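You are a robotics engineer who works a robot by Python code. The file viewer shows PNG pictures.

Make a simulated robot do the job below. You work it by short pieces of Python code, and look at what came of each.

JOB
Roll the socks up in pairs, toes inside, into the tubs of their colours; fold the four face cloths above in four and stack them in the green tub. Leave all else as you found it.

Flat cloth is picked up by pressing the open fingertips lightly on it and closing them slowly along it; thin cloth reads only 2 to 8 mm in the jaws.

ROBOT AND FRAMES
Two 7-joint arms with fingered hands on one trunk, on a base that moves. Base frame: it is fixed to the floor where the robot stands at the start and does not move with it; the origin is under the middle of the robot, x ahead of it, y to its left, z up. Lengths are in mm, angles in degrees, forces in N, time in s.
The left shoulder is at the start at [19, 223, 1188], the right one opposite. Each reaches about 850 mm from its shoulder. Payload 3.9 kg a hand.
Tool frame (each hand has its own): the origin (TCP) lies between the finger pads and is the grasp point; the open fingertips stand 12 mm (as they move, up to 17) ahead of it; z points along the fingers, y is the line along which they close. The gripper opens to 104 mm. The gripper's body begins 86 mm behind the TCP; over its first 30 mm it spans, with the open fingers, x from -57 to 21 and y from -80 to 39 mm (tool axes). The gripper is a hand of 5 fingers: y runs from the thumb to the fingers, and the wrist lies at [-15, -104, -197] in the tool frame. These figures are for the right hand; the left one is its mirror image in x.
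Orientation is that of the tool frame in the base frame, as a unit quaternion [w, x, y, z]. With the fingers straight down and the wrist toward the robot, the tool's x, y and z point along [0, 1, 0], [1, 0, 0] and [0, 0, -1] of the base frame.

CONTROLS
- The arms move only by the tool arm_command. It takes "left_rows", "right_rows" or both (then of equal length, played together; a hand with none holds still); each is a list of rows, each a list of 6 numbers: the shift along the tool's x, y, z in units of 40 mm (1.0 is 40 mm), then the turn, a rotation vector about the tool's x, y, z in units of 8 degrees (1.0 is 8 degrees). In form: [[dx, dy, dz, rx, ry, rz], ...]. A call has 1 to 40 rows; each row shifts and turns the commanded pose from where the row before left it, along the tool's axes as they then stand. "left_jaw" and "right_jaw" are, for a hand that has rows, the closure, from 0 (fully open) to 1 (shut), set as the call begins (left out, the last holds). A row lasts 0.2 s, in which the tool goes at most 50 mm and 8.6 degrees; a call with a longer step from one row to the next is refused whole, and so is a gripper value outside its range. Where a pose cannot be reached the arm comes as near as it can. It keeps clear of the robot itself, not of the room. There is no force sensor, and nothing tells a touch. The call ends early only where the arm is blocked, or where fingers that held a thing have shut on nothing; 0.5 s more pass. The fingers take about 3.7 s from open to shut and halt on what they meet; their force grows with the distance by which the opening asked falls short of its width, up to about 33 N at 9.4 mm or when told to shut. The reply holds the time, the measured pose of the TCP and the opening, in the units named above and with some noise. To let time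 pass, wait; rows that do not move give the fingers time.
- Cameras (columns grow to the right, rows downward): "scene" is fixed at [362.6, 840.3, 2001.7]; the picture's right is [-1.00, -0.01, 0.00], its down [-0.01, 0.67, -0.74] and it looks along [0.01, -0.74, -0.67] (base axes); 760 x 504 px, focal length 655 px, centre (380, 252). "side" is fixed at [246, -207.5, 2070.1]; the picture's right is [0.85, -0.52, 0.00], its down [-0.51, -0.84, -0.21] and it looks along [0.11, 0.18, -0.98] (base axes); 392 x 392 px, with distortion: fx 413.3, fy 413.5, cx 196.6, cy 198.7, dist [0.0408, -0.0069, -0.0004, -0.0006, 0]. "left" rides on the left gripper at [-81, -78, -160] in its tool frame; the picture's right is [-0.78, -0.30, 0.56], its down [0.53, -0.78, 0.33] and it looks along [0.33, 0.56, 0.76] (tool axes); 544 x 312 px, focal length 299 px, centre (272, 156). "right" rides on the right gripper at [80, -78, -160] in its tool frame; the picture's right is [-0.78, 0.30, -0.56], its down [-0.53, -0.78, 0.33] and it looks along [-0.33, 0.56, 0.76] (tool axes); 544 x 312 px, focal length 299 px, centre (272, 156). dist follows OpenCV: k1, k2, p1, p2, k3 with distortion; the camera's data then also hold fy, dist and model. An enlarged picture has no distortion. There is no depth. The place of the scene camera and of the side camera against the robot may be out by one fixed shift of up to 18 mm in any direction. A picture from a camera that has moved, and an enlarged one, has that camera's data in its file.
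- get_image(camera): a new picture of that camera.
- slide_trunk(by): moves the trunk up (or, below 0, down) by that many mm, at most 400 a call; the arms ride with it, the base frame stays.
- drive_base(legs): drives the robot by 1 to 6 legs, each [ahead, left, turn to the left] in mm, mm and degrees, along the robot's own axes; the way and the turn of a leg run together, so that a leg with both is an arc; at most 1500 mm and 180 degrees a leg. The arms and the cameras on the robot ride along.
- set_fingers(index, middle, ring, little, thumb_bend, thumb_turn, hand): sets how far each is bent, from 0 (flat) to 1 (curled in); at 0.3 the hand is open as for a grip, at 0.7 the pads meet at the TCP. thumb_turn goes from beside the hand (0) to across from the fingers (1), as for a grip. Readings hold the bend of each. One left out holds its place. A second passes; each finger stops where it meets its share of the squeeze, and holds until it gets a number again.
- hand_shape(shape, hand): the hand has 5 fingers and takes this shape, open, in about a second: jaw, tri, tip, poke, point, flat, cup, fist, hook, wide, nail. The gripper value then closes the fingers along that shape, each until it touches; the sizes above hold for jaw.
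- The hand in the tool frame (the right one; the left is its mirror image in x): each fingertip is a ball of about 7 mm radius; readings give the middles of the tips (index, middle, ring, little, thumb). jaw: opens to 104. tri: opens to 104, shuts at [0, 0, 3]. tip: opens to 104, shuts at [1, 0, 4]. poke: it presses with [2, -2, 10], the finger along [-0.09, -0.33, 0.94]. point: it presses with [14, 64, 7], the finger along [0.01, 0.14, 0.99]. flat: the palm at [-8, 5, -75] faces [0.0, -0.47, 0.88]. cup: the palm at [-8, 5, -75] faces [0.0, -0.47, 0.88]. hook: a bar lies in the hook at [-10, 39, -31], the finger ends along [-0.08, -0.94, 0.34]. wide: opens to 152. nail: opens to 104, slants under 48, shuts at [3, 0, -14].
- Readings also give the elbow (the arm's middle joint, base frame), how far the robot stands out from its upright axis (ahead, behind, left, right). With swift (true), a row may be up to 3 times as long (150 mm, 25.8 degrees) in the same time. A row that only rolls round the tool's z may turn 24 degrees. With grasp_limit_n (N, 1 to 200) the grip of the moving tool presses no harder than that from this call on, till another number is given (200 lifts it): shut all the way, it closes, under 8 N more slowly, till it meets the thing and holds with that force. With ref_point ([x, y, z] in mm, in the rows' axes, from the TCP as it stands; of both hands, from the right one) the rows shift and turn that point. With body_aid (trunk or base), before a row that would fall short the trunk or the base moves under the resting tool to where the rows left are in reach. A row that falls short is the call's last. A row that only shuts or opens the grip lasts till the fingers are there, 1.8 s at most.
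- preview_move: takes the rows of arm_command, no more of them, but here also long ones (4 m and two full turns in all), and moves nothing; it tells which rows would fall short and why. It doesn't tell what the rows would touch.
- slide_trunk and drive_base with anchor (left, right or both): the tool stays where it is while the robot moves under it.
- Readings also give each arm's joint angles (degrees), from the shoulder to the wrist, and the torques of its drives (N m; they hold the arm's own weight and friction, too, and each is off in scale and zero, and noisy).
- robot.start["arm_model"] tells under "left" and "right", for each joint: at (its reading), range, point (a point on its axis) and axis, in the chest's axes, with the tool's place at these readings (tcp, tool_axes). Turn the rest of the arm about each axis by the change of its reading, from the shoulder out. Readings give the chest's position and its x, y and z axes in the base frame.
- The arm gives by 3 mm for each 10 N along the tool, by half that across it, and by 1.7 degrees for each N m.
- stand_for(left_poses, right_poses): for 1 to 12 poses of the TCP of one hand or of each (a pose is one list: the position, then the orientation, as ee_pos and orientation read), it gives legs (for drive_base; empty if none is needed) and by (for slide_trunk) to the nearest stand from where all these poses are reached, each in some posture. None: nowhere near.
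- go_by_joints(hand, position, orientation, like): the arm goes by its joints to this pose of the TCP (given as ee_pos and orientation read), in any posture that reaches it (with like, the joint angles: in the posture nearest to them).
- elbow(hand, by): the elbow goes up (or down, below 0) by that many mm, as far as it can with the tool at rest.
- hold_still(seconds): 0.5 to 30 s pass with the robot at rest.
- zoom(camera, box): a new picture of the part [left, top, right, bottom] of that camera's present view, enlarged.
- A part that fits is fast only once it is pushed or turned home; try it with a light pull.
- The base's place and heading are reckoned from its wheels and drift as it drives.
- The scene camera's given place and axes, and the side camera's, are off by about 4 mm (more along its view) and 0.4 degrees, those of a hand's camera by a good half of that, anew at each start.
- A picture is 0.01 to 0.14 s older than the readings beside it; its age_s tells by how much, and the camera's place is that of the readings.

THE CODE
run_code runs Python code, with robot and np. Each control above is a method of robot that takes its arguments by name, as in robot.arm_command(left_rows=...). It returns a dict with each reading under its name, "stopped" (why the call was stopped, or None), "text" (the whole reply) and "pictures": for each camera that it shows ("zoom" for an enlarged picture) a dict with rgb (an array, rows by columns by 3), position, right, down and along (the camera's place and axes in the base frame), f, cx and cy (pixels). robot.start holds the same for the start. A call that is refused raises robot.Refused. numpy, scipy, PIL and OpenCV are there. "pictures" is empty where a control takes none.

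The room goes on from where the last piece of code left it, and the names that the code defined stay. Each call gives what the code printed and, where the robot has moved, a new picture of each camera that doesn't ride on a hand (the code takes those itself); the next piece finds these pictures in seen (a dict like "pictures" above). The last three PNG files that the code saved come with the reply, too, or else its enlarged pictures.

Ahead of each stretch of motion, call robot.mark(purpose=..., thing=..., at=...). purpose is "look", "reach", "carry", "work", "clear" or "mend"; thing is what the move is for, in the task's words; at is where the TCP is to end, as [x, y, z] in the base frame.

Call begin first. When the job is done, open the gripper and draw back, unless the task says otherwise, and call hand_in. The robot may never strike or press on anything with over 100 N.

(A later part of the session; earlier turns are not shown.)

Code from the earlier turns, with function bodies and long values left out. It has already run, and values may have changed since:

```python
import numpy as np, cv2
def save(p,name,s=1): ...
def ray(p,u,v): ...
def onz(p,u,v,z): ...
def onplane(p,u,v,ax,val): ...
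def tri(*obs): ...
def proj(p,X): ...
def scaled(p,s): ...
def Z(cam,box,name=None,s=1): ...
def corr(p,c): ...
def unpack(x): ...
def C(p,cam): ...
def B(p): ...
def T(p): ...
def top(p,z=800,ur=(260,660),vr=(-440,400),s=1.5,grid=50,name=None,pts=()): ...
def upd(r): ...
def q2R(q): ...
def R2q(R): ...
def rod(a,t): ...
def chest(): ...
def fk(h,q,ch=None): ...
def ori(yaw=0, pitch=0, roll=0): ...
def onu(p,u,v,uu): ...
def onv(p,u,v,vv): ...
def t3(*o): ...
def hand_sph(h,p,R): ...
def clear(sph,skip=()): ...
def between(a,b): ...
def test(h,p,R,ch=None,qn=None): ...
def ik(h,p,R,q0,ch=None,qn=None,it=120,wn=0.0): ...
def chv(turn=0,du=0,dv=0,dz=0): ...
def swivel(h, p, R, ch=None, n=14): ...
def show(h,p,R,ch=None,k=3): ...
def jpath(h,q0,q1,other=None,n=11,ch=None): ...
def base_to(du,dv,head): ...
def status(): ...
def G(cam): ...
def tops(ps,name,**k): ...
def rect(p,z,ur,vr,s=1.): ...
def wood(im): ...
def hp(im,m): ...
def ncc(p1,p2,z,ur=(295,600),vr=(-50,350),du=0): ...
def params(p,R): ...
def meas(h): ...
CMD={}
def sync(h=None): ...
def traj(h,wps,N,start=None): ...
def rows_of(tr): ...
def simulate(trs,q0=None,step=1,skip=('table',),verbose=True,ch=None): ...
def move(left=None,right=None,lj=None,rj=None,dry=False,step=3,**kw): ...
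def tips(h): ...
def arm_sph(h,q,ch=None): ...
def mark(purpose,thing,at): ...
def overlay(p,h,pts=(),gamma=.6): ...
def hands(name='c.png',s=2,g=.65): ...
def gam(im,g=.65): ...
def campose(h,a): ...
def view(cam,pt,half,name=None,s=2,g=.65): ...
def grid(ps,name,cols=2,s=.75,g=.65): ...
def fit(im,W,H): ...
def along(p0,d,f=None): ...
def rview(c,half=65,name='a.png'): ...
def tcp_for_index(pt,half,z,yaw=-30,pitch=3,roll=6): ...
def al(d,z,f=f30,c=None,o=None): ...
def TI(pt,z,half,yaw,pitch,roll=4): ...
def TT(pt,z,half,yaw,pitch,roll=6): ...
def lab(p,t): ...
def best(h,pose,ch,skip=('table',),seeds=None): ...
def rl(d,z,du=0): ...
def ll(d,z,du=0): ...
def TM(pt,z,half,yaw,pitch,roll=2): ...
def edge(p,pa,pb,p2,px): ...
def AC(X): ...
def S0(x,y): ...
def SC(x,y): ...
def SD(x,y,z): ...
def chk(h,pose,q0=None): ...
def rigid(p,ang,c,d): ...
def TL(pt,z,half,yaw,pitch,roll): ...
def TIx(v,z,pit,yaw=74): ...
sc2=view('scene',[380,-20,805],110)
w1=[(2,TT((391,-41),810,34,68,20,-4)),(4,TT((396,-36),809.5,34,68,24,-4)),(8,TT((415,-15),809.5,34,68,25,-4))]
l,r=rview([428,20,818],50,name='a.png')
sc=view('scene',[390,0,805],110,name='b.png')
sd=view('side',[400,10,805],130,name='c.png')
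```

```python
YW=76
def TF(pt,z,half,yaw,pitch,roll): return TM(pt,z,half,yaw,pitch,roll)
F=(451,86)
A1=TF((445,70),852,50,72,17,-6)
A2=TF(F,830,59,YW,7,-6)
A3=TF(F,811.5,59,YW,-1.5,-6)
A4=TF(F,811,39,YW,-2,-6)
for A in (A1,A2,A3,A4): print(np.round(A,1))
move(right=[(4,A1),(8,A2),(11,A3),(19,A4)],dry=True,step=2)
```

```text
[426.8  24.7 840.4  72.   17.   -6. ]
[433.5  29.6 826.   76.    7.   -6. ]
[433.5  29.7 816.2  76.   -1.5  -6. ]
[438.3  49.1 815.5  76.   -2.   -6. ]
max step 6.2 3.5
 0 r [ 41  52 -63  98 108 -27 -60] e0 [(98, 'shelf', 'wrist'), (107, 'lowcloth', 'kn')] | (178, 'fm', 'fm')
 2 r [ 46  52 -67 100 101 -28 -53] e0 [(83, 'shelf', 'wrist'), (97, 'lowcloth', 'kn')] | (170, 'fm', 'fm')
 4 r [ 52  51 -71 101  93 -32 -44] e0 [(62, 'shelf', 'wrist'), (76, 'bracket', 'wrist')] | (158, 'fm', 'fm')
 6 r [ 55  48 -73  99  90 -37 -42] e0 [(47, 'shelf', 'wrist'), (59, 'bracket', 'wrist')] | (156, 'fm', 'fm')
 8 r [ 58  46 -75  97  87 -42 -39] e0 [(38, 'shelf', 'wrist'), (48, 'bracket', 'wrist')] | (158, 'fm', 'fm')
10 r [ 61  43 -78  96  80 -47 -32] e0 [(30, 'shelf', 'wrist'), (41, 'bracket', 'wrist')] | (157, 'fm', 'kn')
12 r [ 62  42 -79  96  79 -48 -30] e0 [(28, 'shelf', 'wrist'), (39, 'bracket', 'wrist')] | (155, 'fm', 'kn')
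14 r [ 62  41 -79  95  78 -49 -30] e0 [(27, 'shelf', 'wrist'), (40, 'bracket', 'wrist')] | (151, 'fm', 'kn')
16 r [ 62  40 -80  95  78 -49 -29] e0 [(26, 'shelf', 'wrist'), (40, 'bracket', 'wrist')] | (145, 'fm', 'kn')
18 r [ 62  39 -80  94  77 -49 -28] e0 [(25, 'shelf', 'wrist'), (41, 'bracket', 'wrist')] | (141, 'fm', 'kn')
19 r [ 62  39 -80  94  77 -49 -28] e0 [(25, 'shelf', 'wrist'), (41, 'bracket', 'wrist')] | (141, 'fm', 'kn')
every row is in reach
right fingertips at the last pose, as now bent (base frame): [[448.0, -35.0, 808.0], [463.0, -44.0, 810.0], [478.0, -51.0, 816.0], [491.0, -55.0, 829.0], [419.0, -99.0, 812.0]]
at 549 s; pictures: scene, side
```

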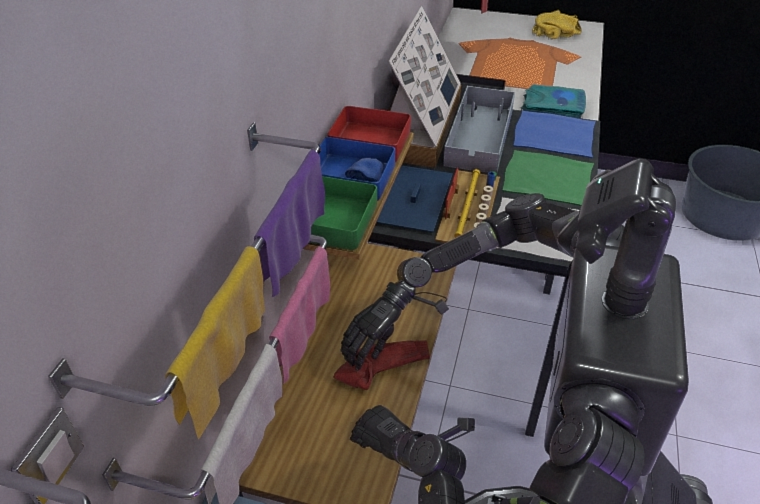

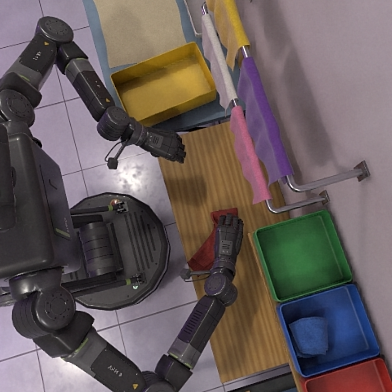

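```python
F=(454,86)
A1=TF((446,70),853,48,72,17,-6)
A2=TF((454,89),832,59,YW,7,-6)
A3=TF(F,811.5,59,YW,-1.3,-6)
mark('reach','red socks',A3[:3])
move(right=[(4,A1),(9,A2),(12,A3)],rj=0.0,grasp_limit_n=200)
print(tips('right'))
l,r=rview([440,30,815],62,name='a.png')
sc=view('scene',[430,25,810],75,name='b.png')
```

```text
right at [437.   30.5 814.5  75.9  -1.2  -6.1] off [ 0.5  0.9 -1.5 -0.1  0.1 -0.1] gap 96.0 elb [ 210. -292. 1063.]
[[445.2  89.  809.1]
 [462.6  85.2 810.2]
 [478.3  82.1 816.3]
 [490.1  76.4 836.5]
 [422.6 -28.7 814.8]]
at 553 s; pictures: scene, side, a.png, b.png
```

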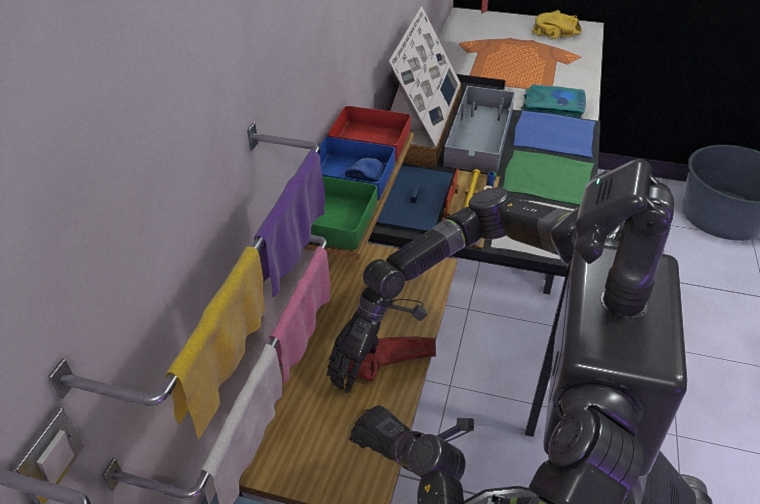

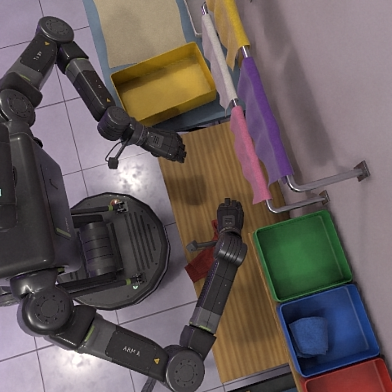

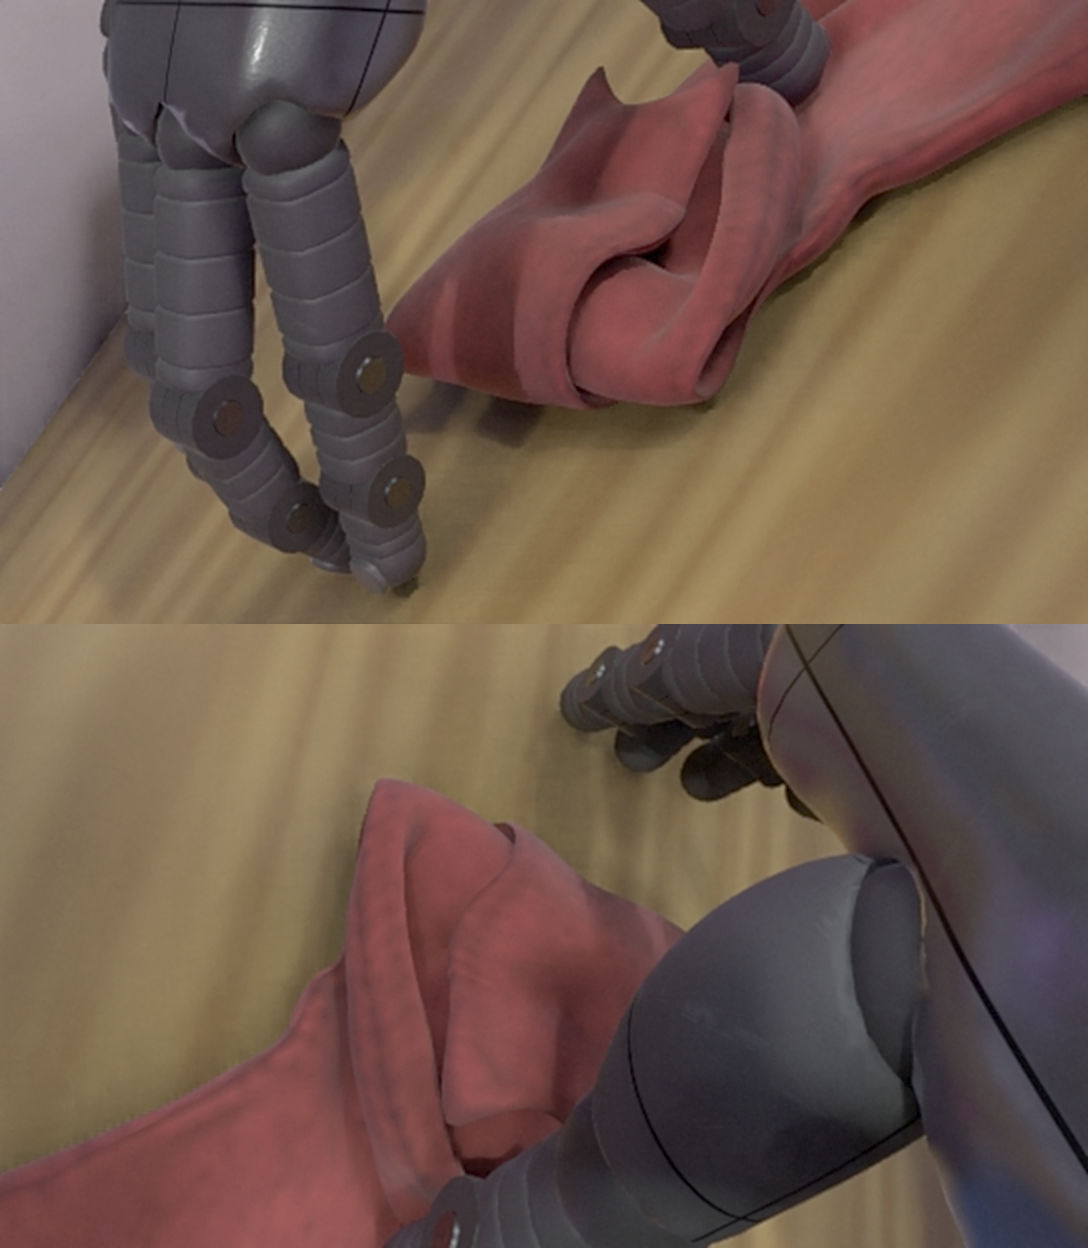

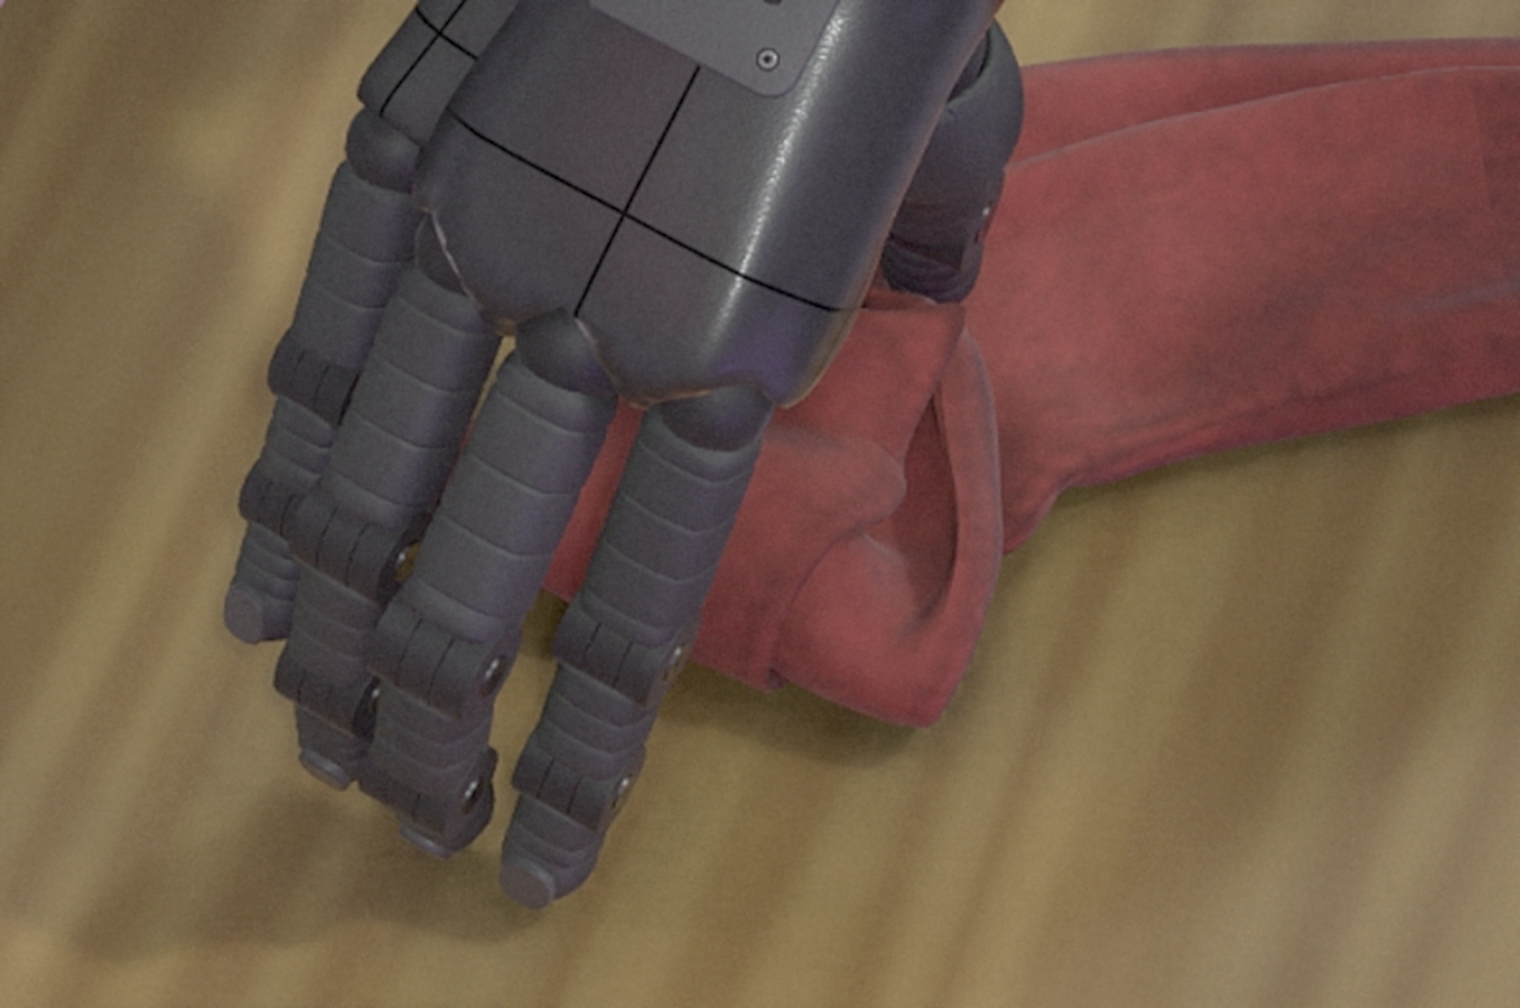

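```python
c=CMD['right'].copy()
wp=[(3,c+[0,0,1.2,0,0,0]),(9,c+[1,1,1,0,-1,0])]
mark('work','red socks',wp[-1][1][:3])
move(right=wp,rj=0.47,grasp_limit_n=200)
print(tips('right'))
l,r=rview([435,25,818],52,name='a.png')
sc=view('scene',[430,25,810],70,name='b.png')
```

```text
right at [438.   32.  815.3  75.9  -2.4  -6. ] off [ 0.5  1.4 -1.7 -0.1 -0.1  0. ] gap 55.7 elb [ 215. -289. 1064.]
[[440.8  66.3 809.4]
 [458.   62.9 811.6]
 [474.2  59.1 816.4]
 [486.7  58.7 830.4]
 [429.7  -2.7 813.7]]
at 556 s; pictures: scene, side, a.png, b.png
```

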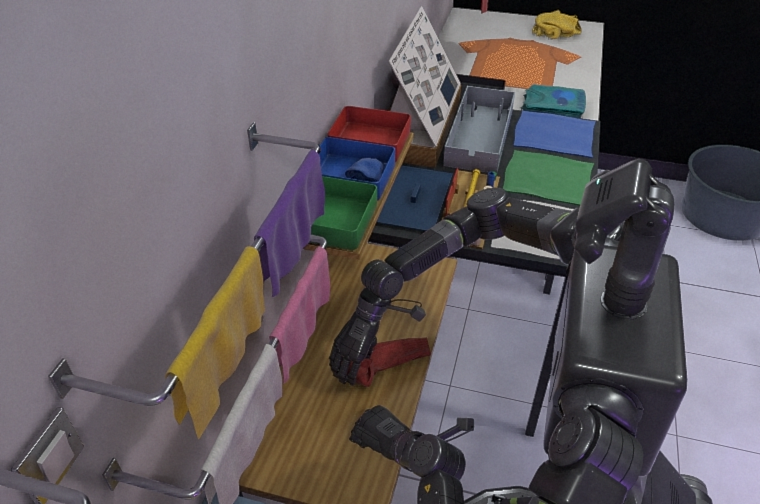

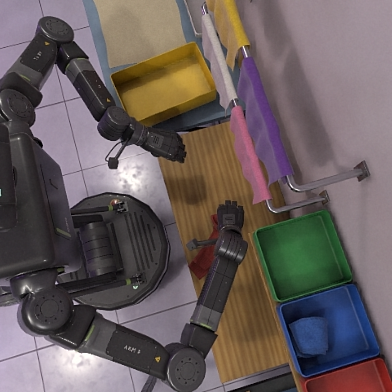

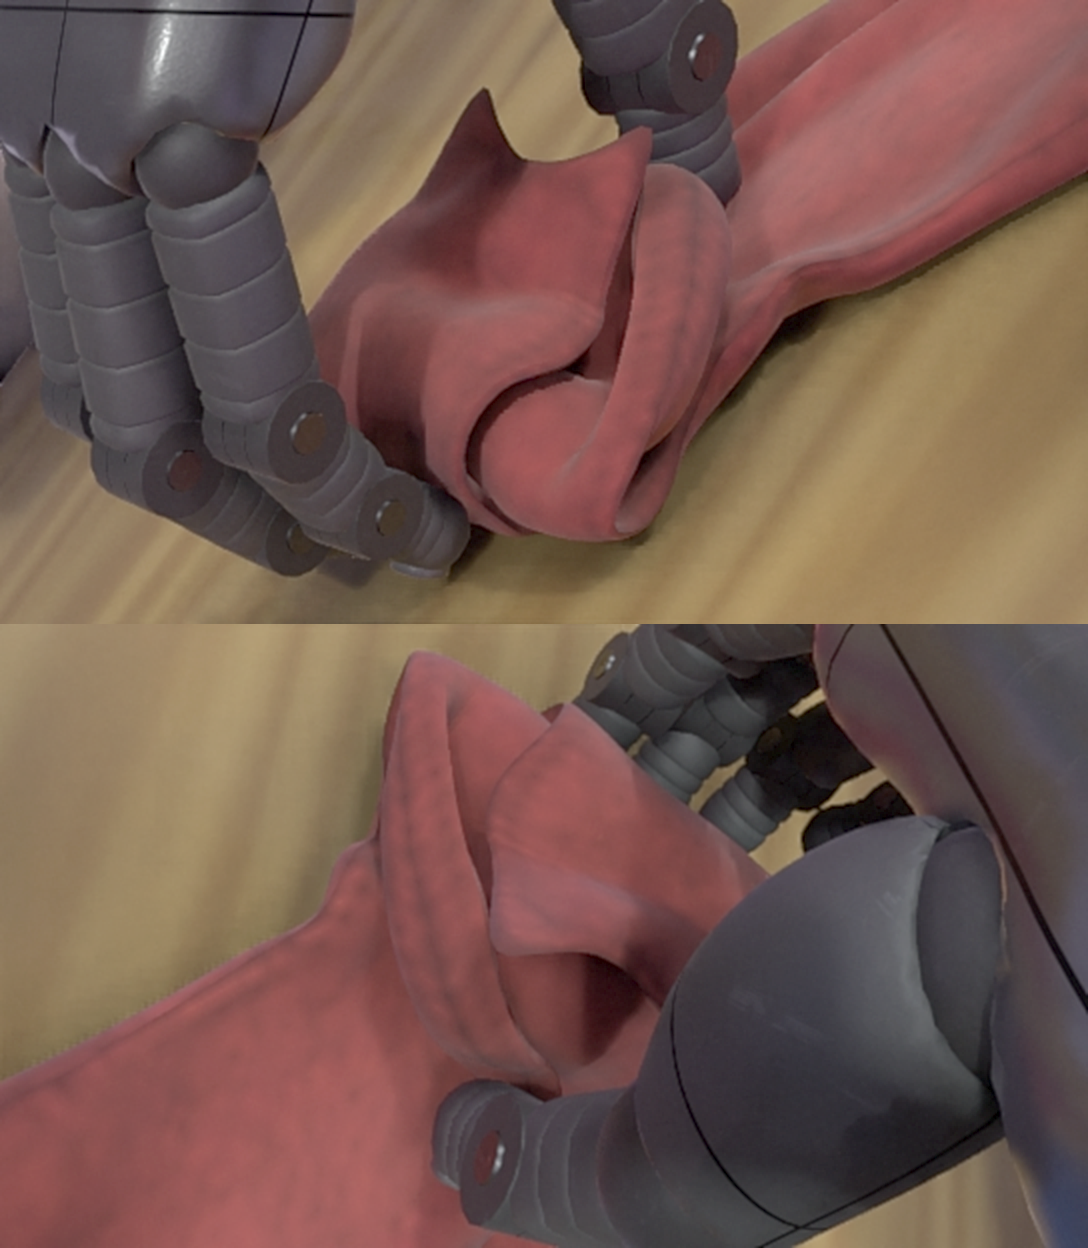

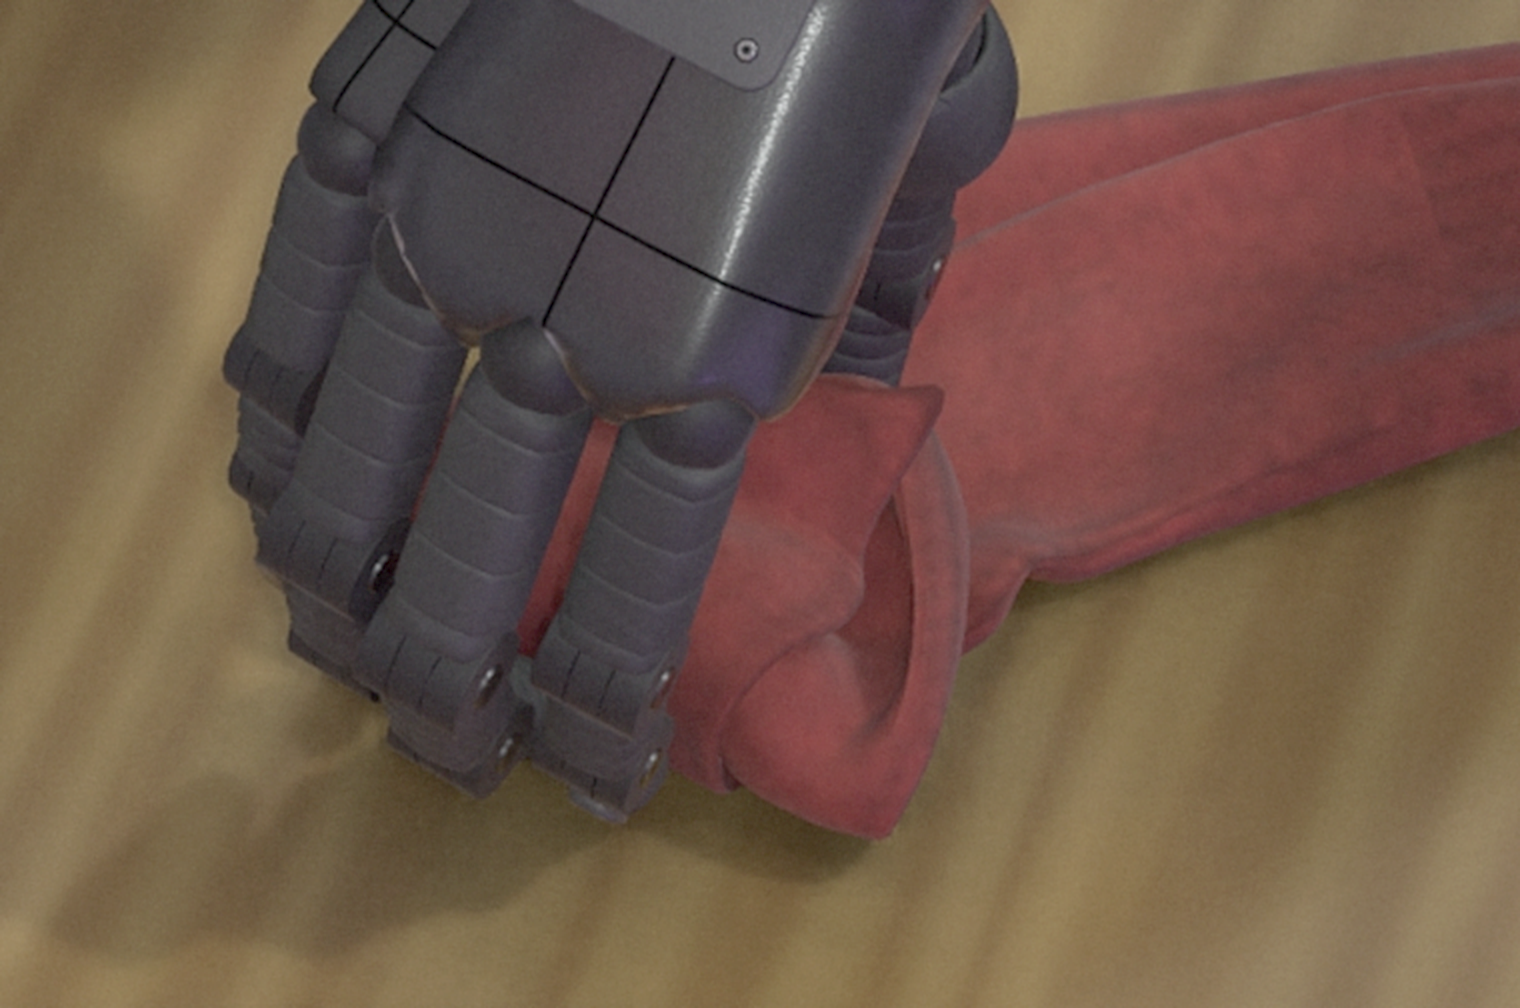

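```python
status()
print(CMD)
print(tips('right'))
import inspect
```

```text
left tcp [345.5 244.6 894.7] gap 11.8 q [ 35  58 -65 138   6 -53  52] elb [ 100.  626. 1034.] [(94, 'tray', 'flange'), (97, 'table', 'thm'), (109, 'lowcloth', 'lit')]
right tcp [438.   32.  815.3] gap 55.7 q [ 63  41 -80  95  78 -49 -30] elb [ 215. -289. 1064.] [(24, 'shelf', 'wrist'), (37, 'bracket', 'wrist'), (38, 'table', 'fm')]
t 555.6 base [-31.2 136.5] -15.6 chest z 1188.3 stopped None
{'left': array([345., 245., 895., -35.,  22.,   5.]), 'right': array([437.49774224,  30.64730583, 817.00497871,  76.        ,
        -2.3       ,  -6.        ])}
[[440.8  66.3 809.4]
 [458.   62.9 811.6]
 [474.2  59.1 816.4]
 [486.7  58.7 830.4]
 [429.7  -2.7 813.7]]
at 556 s; pictures: none, as the robot has not moved
```

```python
a1,b1=rview([420,10,815],half=95,name='a.png')
sc=view('scene',[400,0,810],150,name='b.png')
sd=view('side',[400,0,810],150,name='c.png')
```

```text
at 556 s; pictures: a.png, b.png, c.png
```

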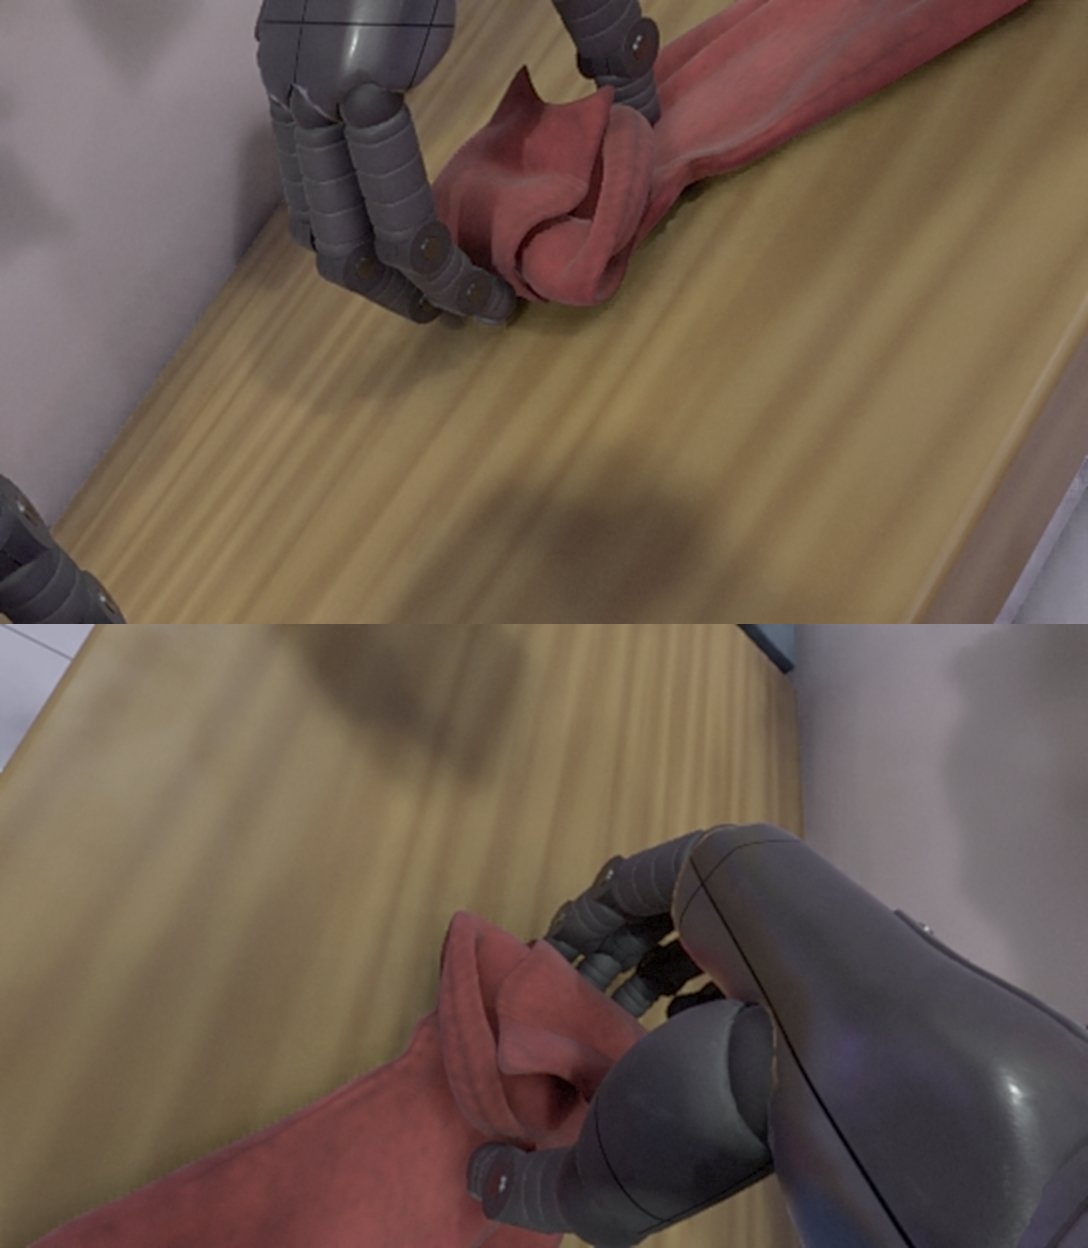

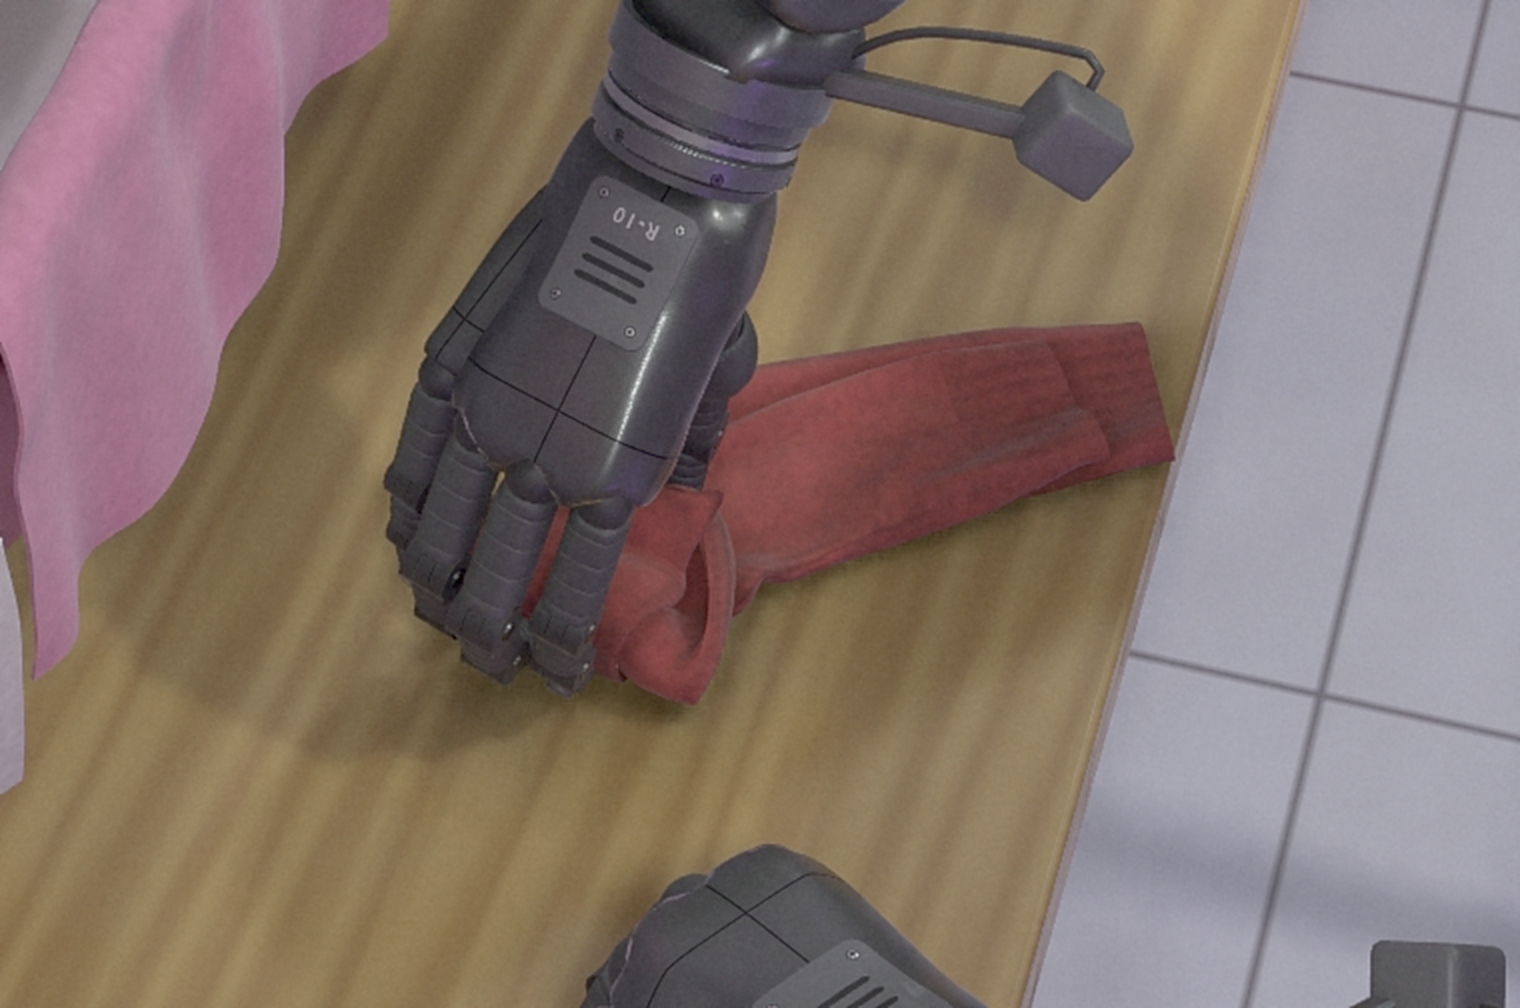

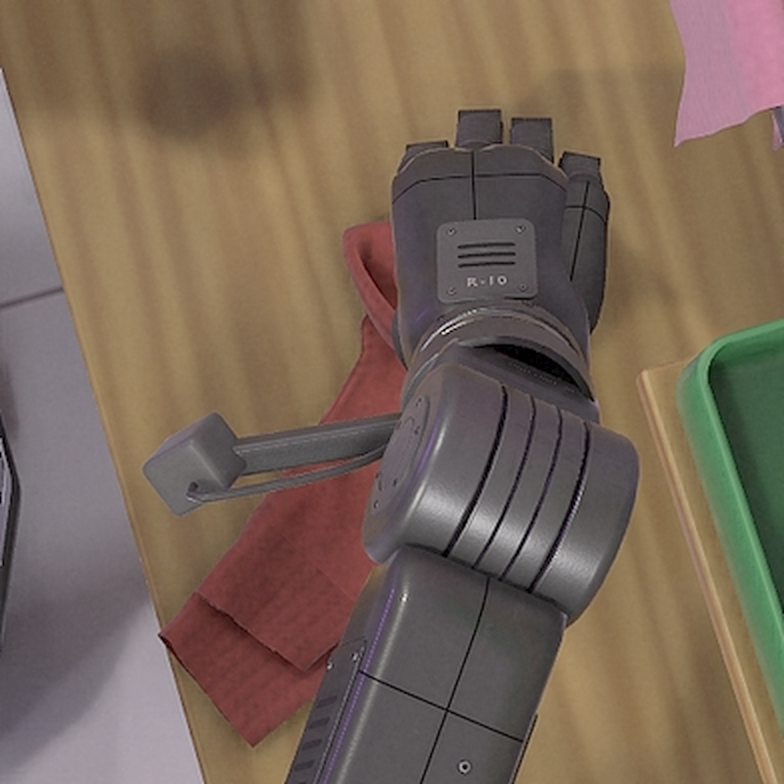

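```python
th=[429.5,-3.0]
wp=[(1,TT(th,812.5,35,76,-1.0,-6)),(4,TT(th,812,29.5,76,1.0,-5)),(8,TT(th,812,22,75,10,-3)),(12,TT(th,812.5,14.5,74,24,0))]
for r,p in wp: print(r,np.round(p,1))
trs=move(right=wp,dry=True,step=2)
for i,p in enumerate(trs['right']):
    R=T(ori(*p[3:]).T).T;half=max(14.5,35-1.9*max(0,i-1))
    print(i,[ (np.array(p[:3])+R@np.array(x)).round(1) for x in([0,-half,3.2],[6,half-1,3.5],[-11,half-1,4])])
```

```text
1 [437.7  31.1 815.1  76.   -1.   -6. ]
4 [436.4  25.6 815.7  76.    1.   -5. ]
8 [434.8  17.4 819.   75.   10.   -3. ]
12 [432.8   8.5 821.3  74.   24.    0. ]
max step 3.1 4.7
 0 r [ 63  41 -80  95  79 -49 -30] e0 [(23, 'shelf', 'wrist'), (35, 'bracket', 'wrist')] | (155, 'fm', 'kn')
 2 r [ 61  42 -79  95  81 -47 -32] e0 [(28, 'shelf', 'wrist'), (38, 'bracket', 'wrist')] | (158, 'fm', 'kn')
 4 r [ 61  43 -78  95  83 -46 -35] e0 [(30, 'shelf', 'wrist'), (38, 'bracket', 'wrist')] | (163, 'fm', 'kn')
 6 r [ 59  45 -76  94  88 -44 -39] e0 [(35, 'shelf', 'wrist'), (43, 'bracket', 'wrist')] | (169, 'fm', 'fm')
 8 r [ 55  47 -74  94  95 -41 -47] e0 [(46, 'shelf', 'wrist'), (54, 'bracket', 'wrist')] | (173, 'fm', 'fm')
10 r [ 49  49 -67  91 109 -39 -61] e0 [(65, 'shelf', 'wrist'), (79, 'bracket', 'wrist')] | (180, 'fm', 'fm')
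12 r [ 44  49 -62  89 118 -40 -71] e0 [(81, 'shelf', 'wrist'), (99, 'bracket', 'wrist')] | (185, 'fm', 'fm')
every row is in reach
right fingertips at the last pose, as now bent (base frame): [[432.0, -74.0, 830.0], [447.0, -82.0, 831.0], [460.0, -93.0, 834.0], [472.0, -103.0, 846.0], [403.0, -132.0, 803.0]]
0 [array([429.3,  -3.5, 815.2]), array([440.2,  64.8, 811.5]), array([456.7,  60.8, 812.8])]
1 [array([429.5,  -3. , 812.5]), array([440.4,  65.4, 810.4]), array([456.9,  61.3, 811.6])]
2 [array([429.7,  -2.1, 812.1]), array([439.7,  62.6, 810.9]), array([456.2,  58.5, 812.1])]
3 [array([429.6,  -2.4, 812.1]), array([438.7,  58.6, 811.5]), array([455.2,  54.5, 812.6])]
4 [array([429.5,  -2.8, 812. ]), array([437.7,  54.5, 812.2]), array([454.2,  50.4, 813.2])]
5 [array([429.6,  -2.8, 811.9]), array([436.9,  50.8, 813.4]), array([453.4,  46.6, 814.3])]
6 [array([429.6,  -2.8, 811.9]), array([436.2,  47. , 815.2]), array([452.6,  42.8, 815.9])]
7 [array([429.6,  -2.7, 812. ]), array([435.4,  43.2, 817.1]), array([451.9,  38.8, 817.7])]
8 [array([429.6,  -2.7, 812.1]), array([434.6,  39.3, 818.8]), array([451. ,  34.8, 819.2])]
9 [array([429.5,  -3. , 811.9]), array([433.6,  34.8, 820.6]), array([450. ,  30.3, 820.7])]
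10 [array([429.3,  -3.5, 811.8]), array([432.5,  30. , 822.4]), array([448.9,  25.5, 822.2])]
11 [array([429.3,  -3.6, 812. ]), array([431.4,  25.8, 823.5]), array([447.8,  21.2, 823.1])]
12 [array([429.5,  -3. , 812.5]), array([430.8,  23.4, 823.6]), array([447.2,  18.9, 823.2])]
at 556 s; pictures: scene, side
```

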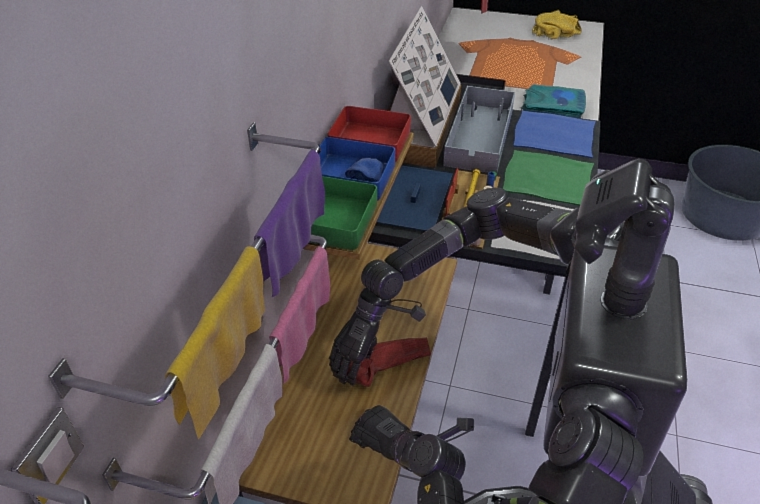

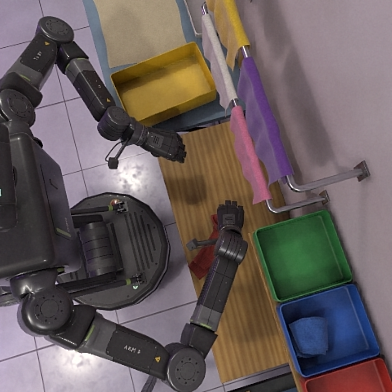

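```python
mark('work','red socks: roll second turn',wp[-1][1])
r=move(right=wp,rj=0.85,grasp_limit_n=5)
print(tips('right'))
a1,b1=rview([425,10,820],half=85,name='a.png')
sc=view('scene',[420,10,820],100,name='b.png')
```

```text
right at [433.    9.3 821.1  74.   24.2  -0. ] off [ 0.2  0.8 -0.2 -0.   0.2 -0. ] gap 14.9 elb [ 148. -321. 1024.]
[[431.2  25.6 823.3]
 [447.5  20.1 823.4]
 [463.6  14.9 826.9]
 [477.2   7.7 838.7]
 [429.5  -2.8 812.2]]
at 559 s; pictures: scene, side, a.png, b.png
```

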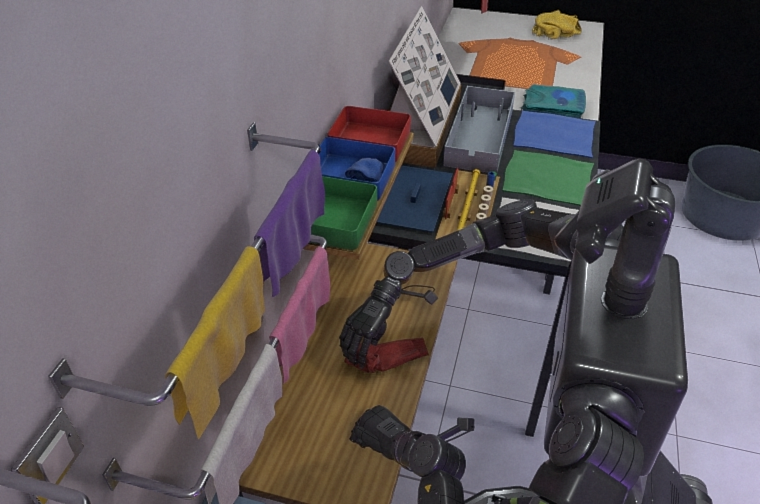

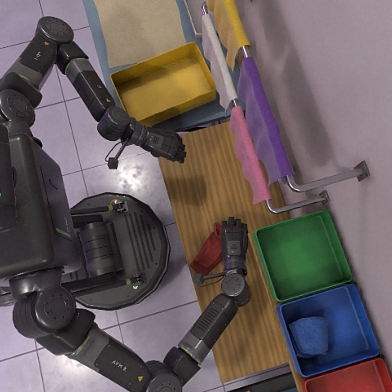

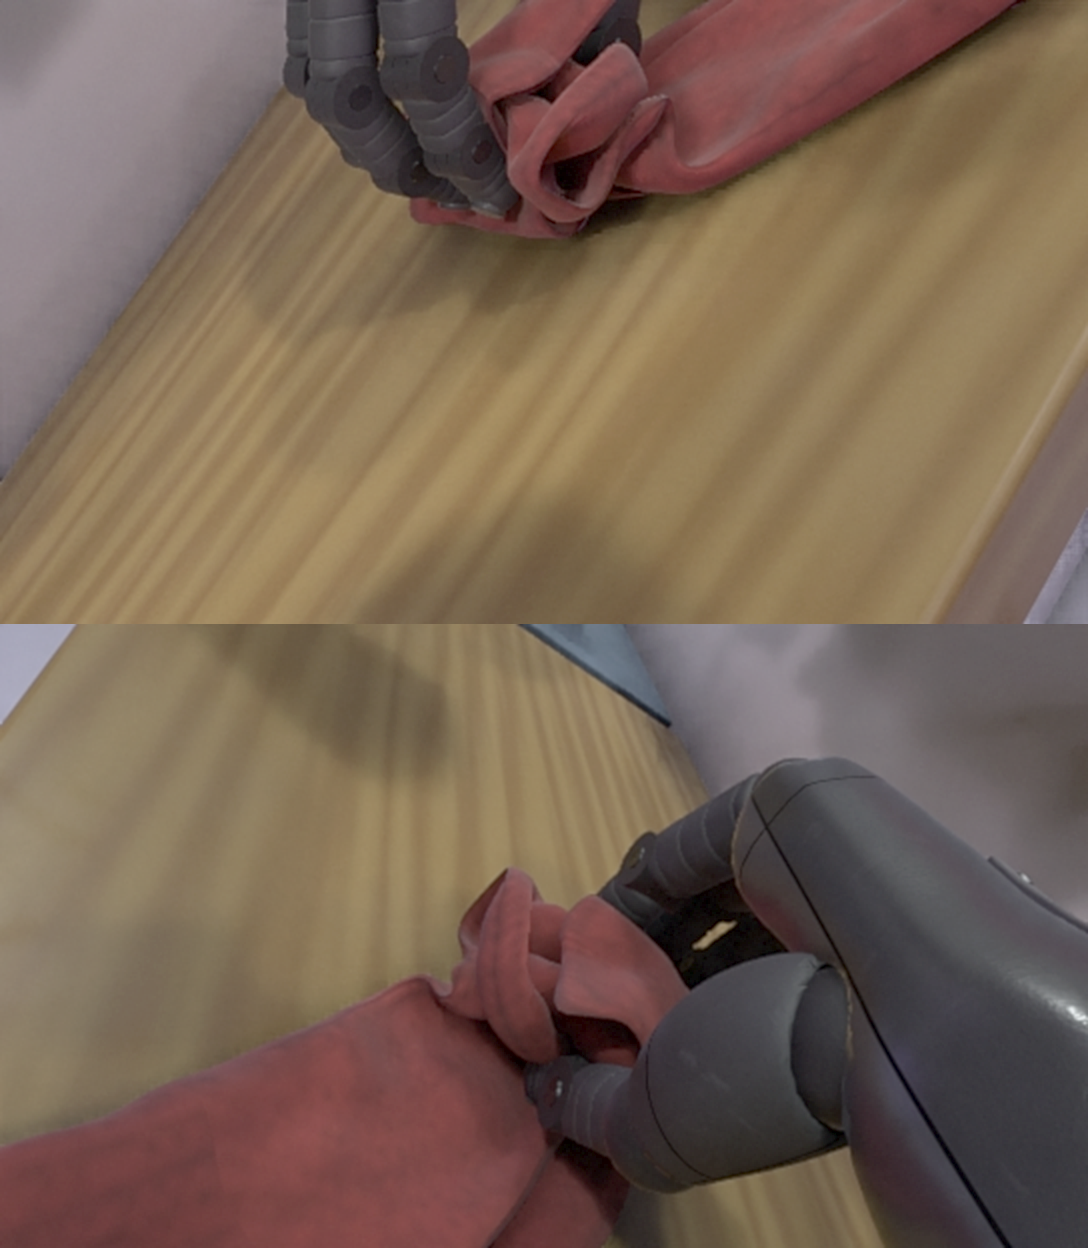

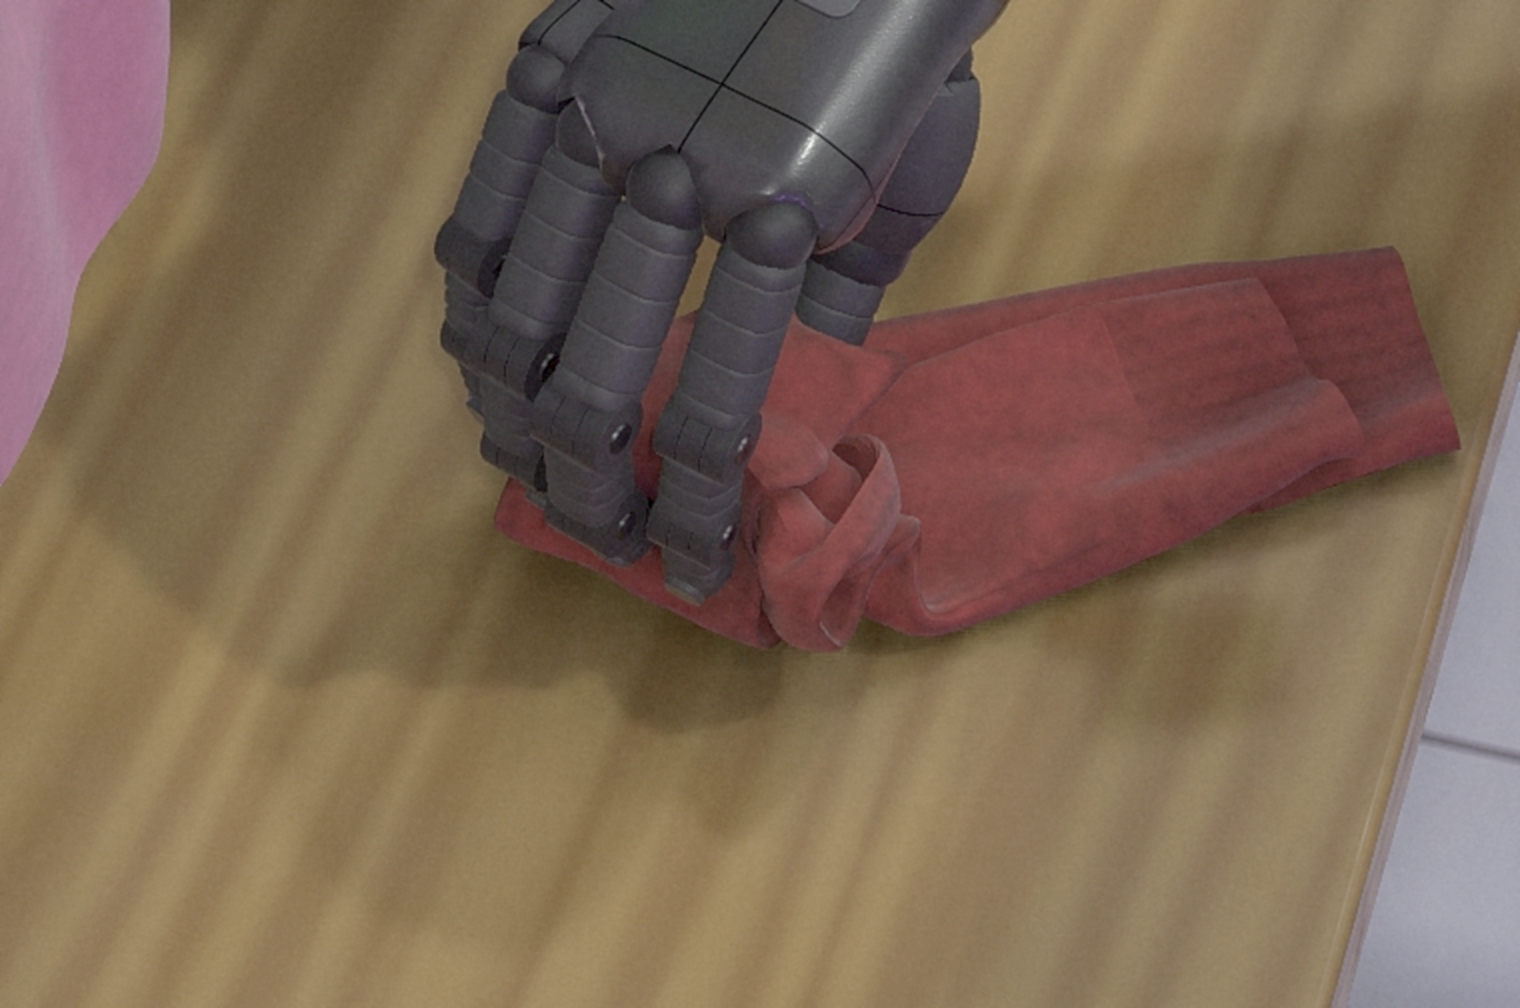

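```python
print(t3((a1,412,205),(sc,497,515)))
print(t3((a1,578,236),(sc,770,645)))
print(t3((a1,620,45),(sc,870,437),(b1,515,872-624)))
print(t3((a1,690,190),(sc,930,632)))
a2=view('left',[435,22,820],45,name='a.png',g=.6)
s2=view('scene',[435,22,820],55,name='b.png',g=.6)
b2=view('right',[435,22,820],50,name='c.png',g=.6)
```

```text
(array([472.,  19., 815.]), [3.1, 3.1])
(array([412.,  29., 806.]), [2.2, 2.2])
(array([392.,  13., 852.]), [5.4, 5.2, 2.6])
(array([381.,  23., 812.]), [1.4, 1.4])
at 559 s; pictures: a.png, b.png, c.png
```

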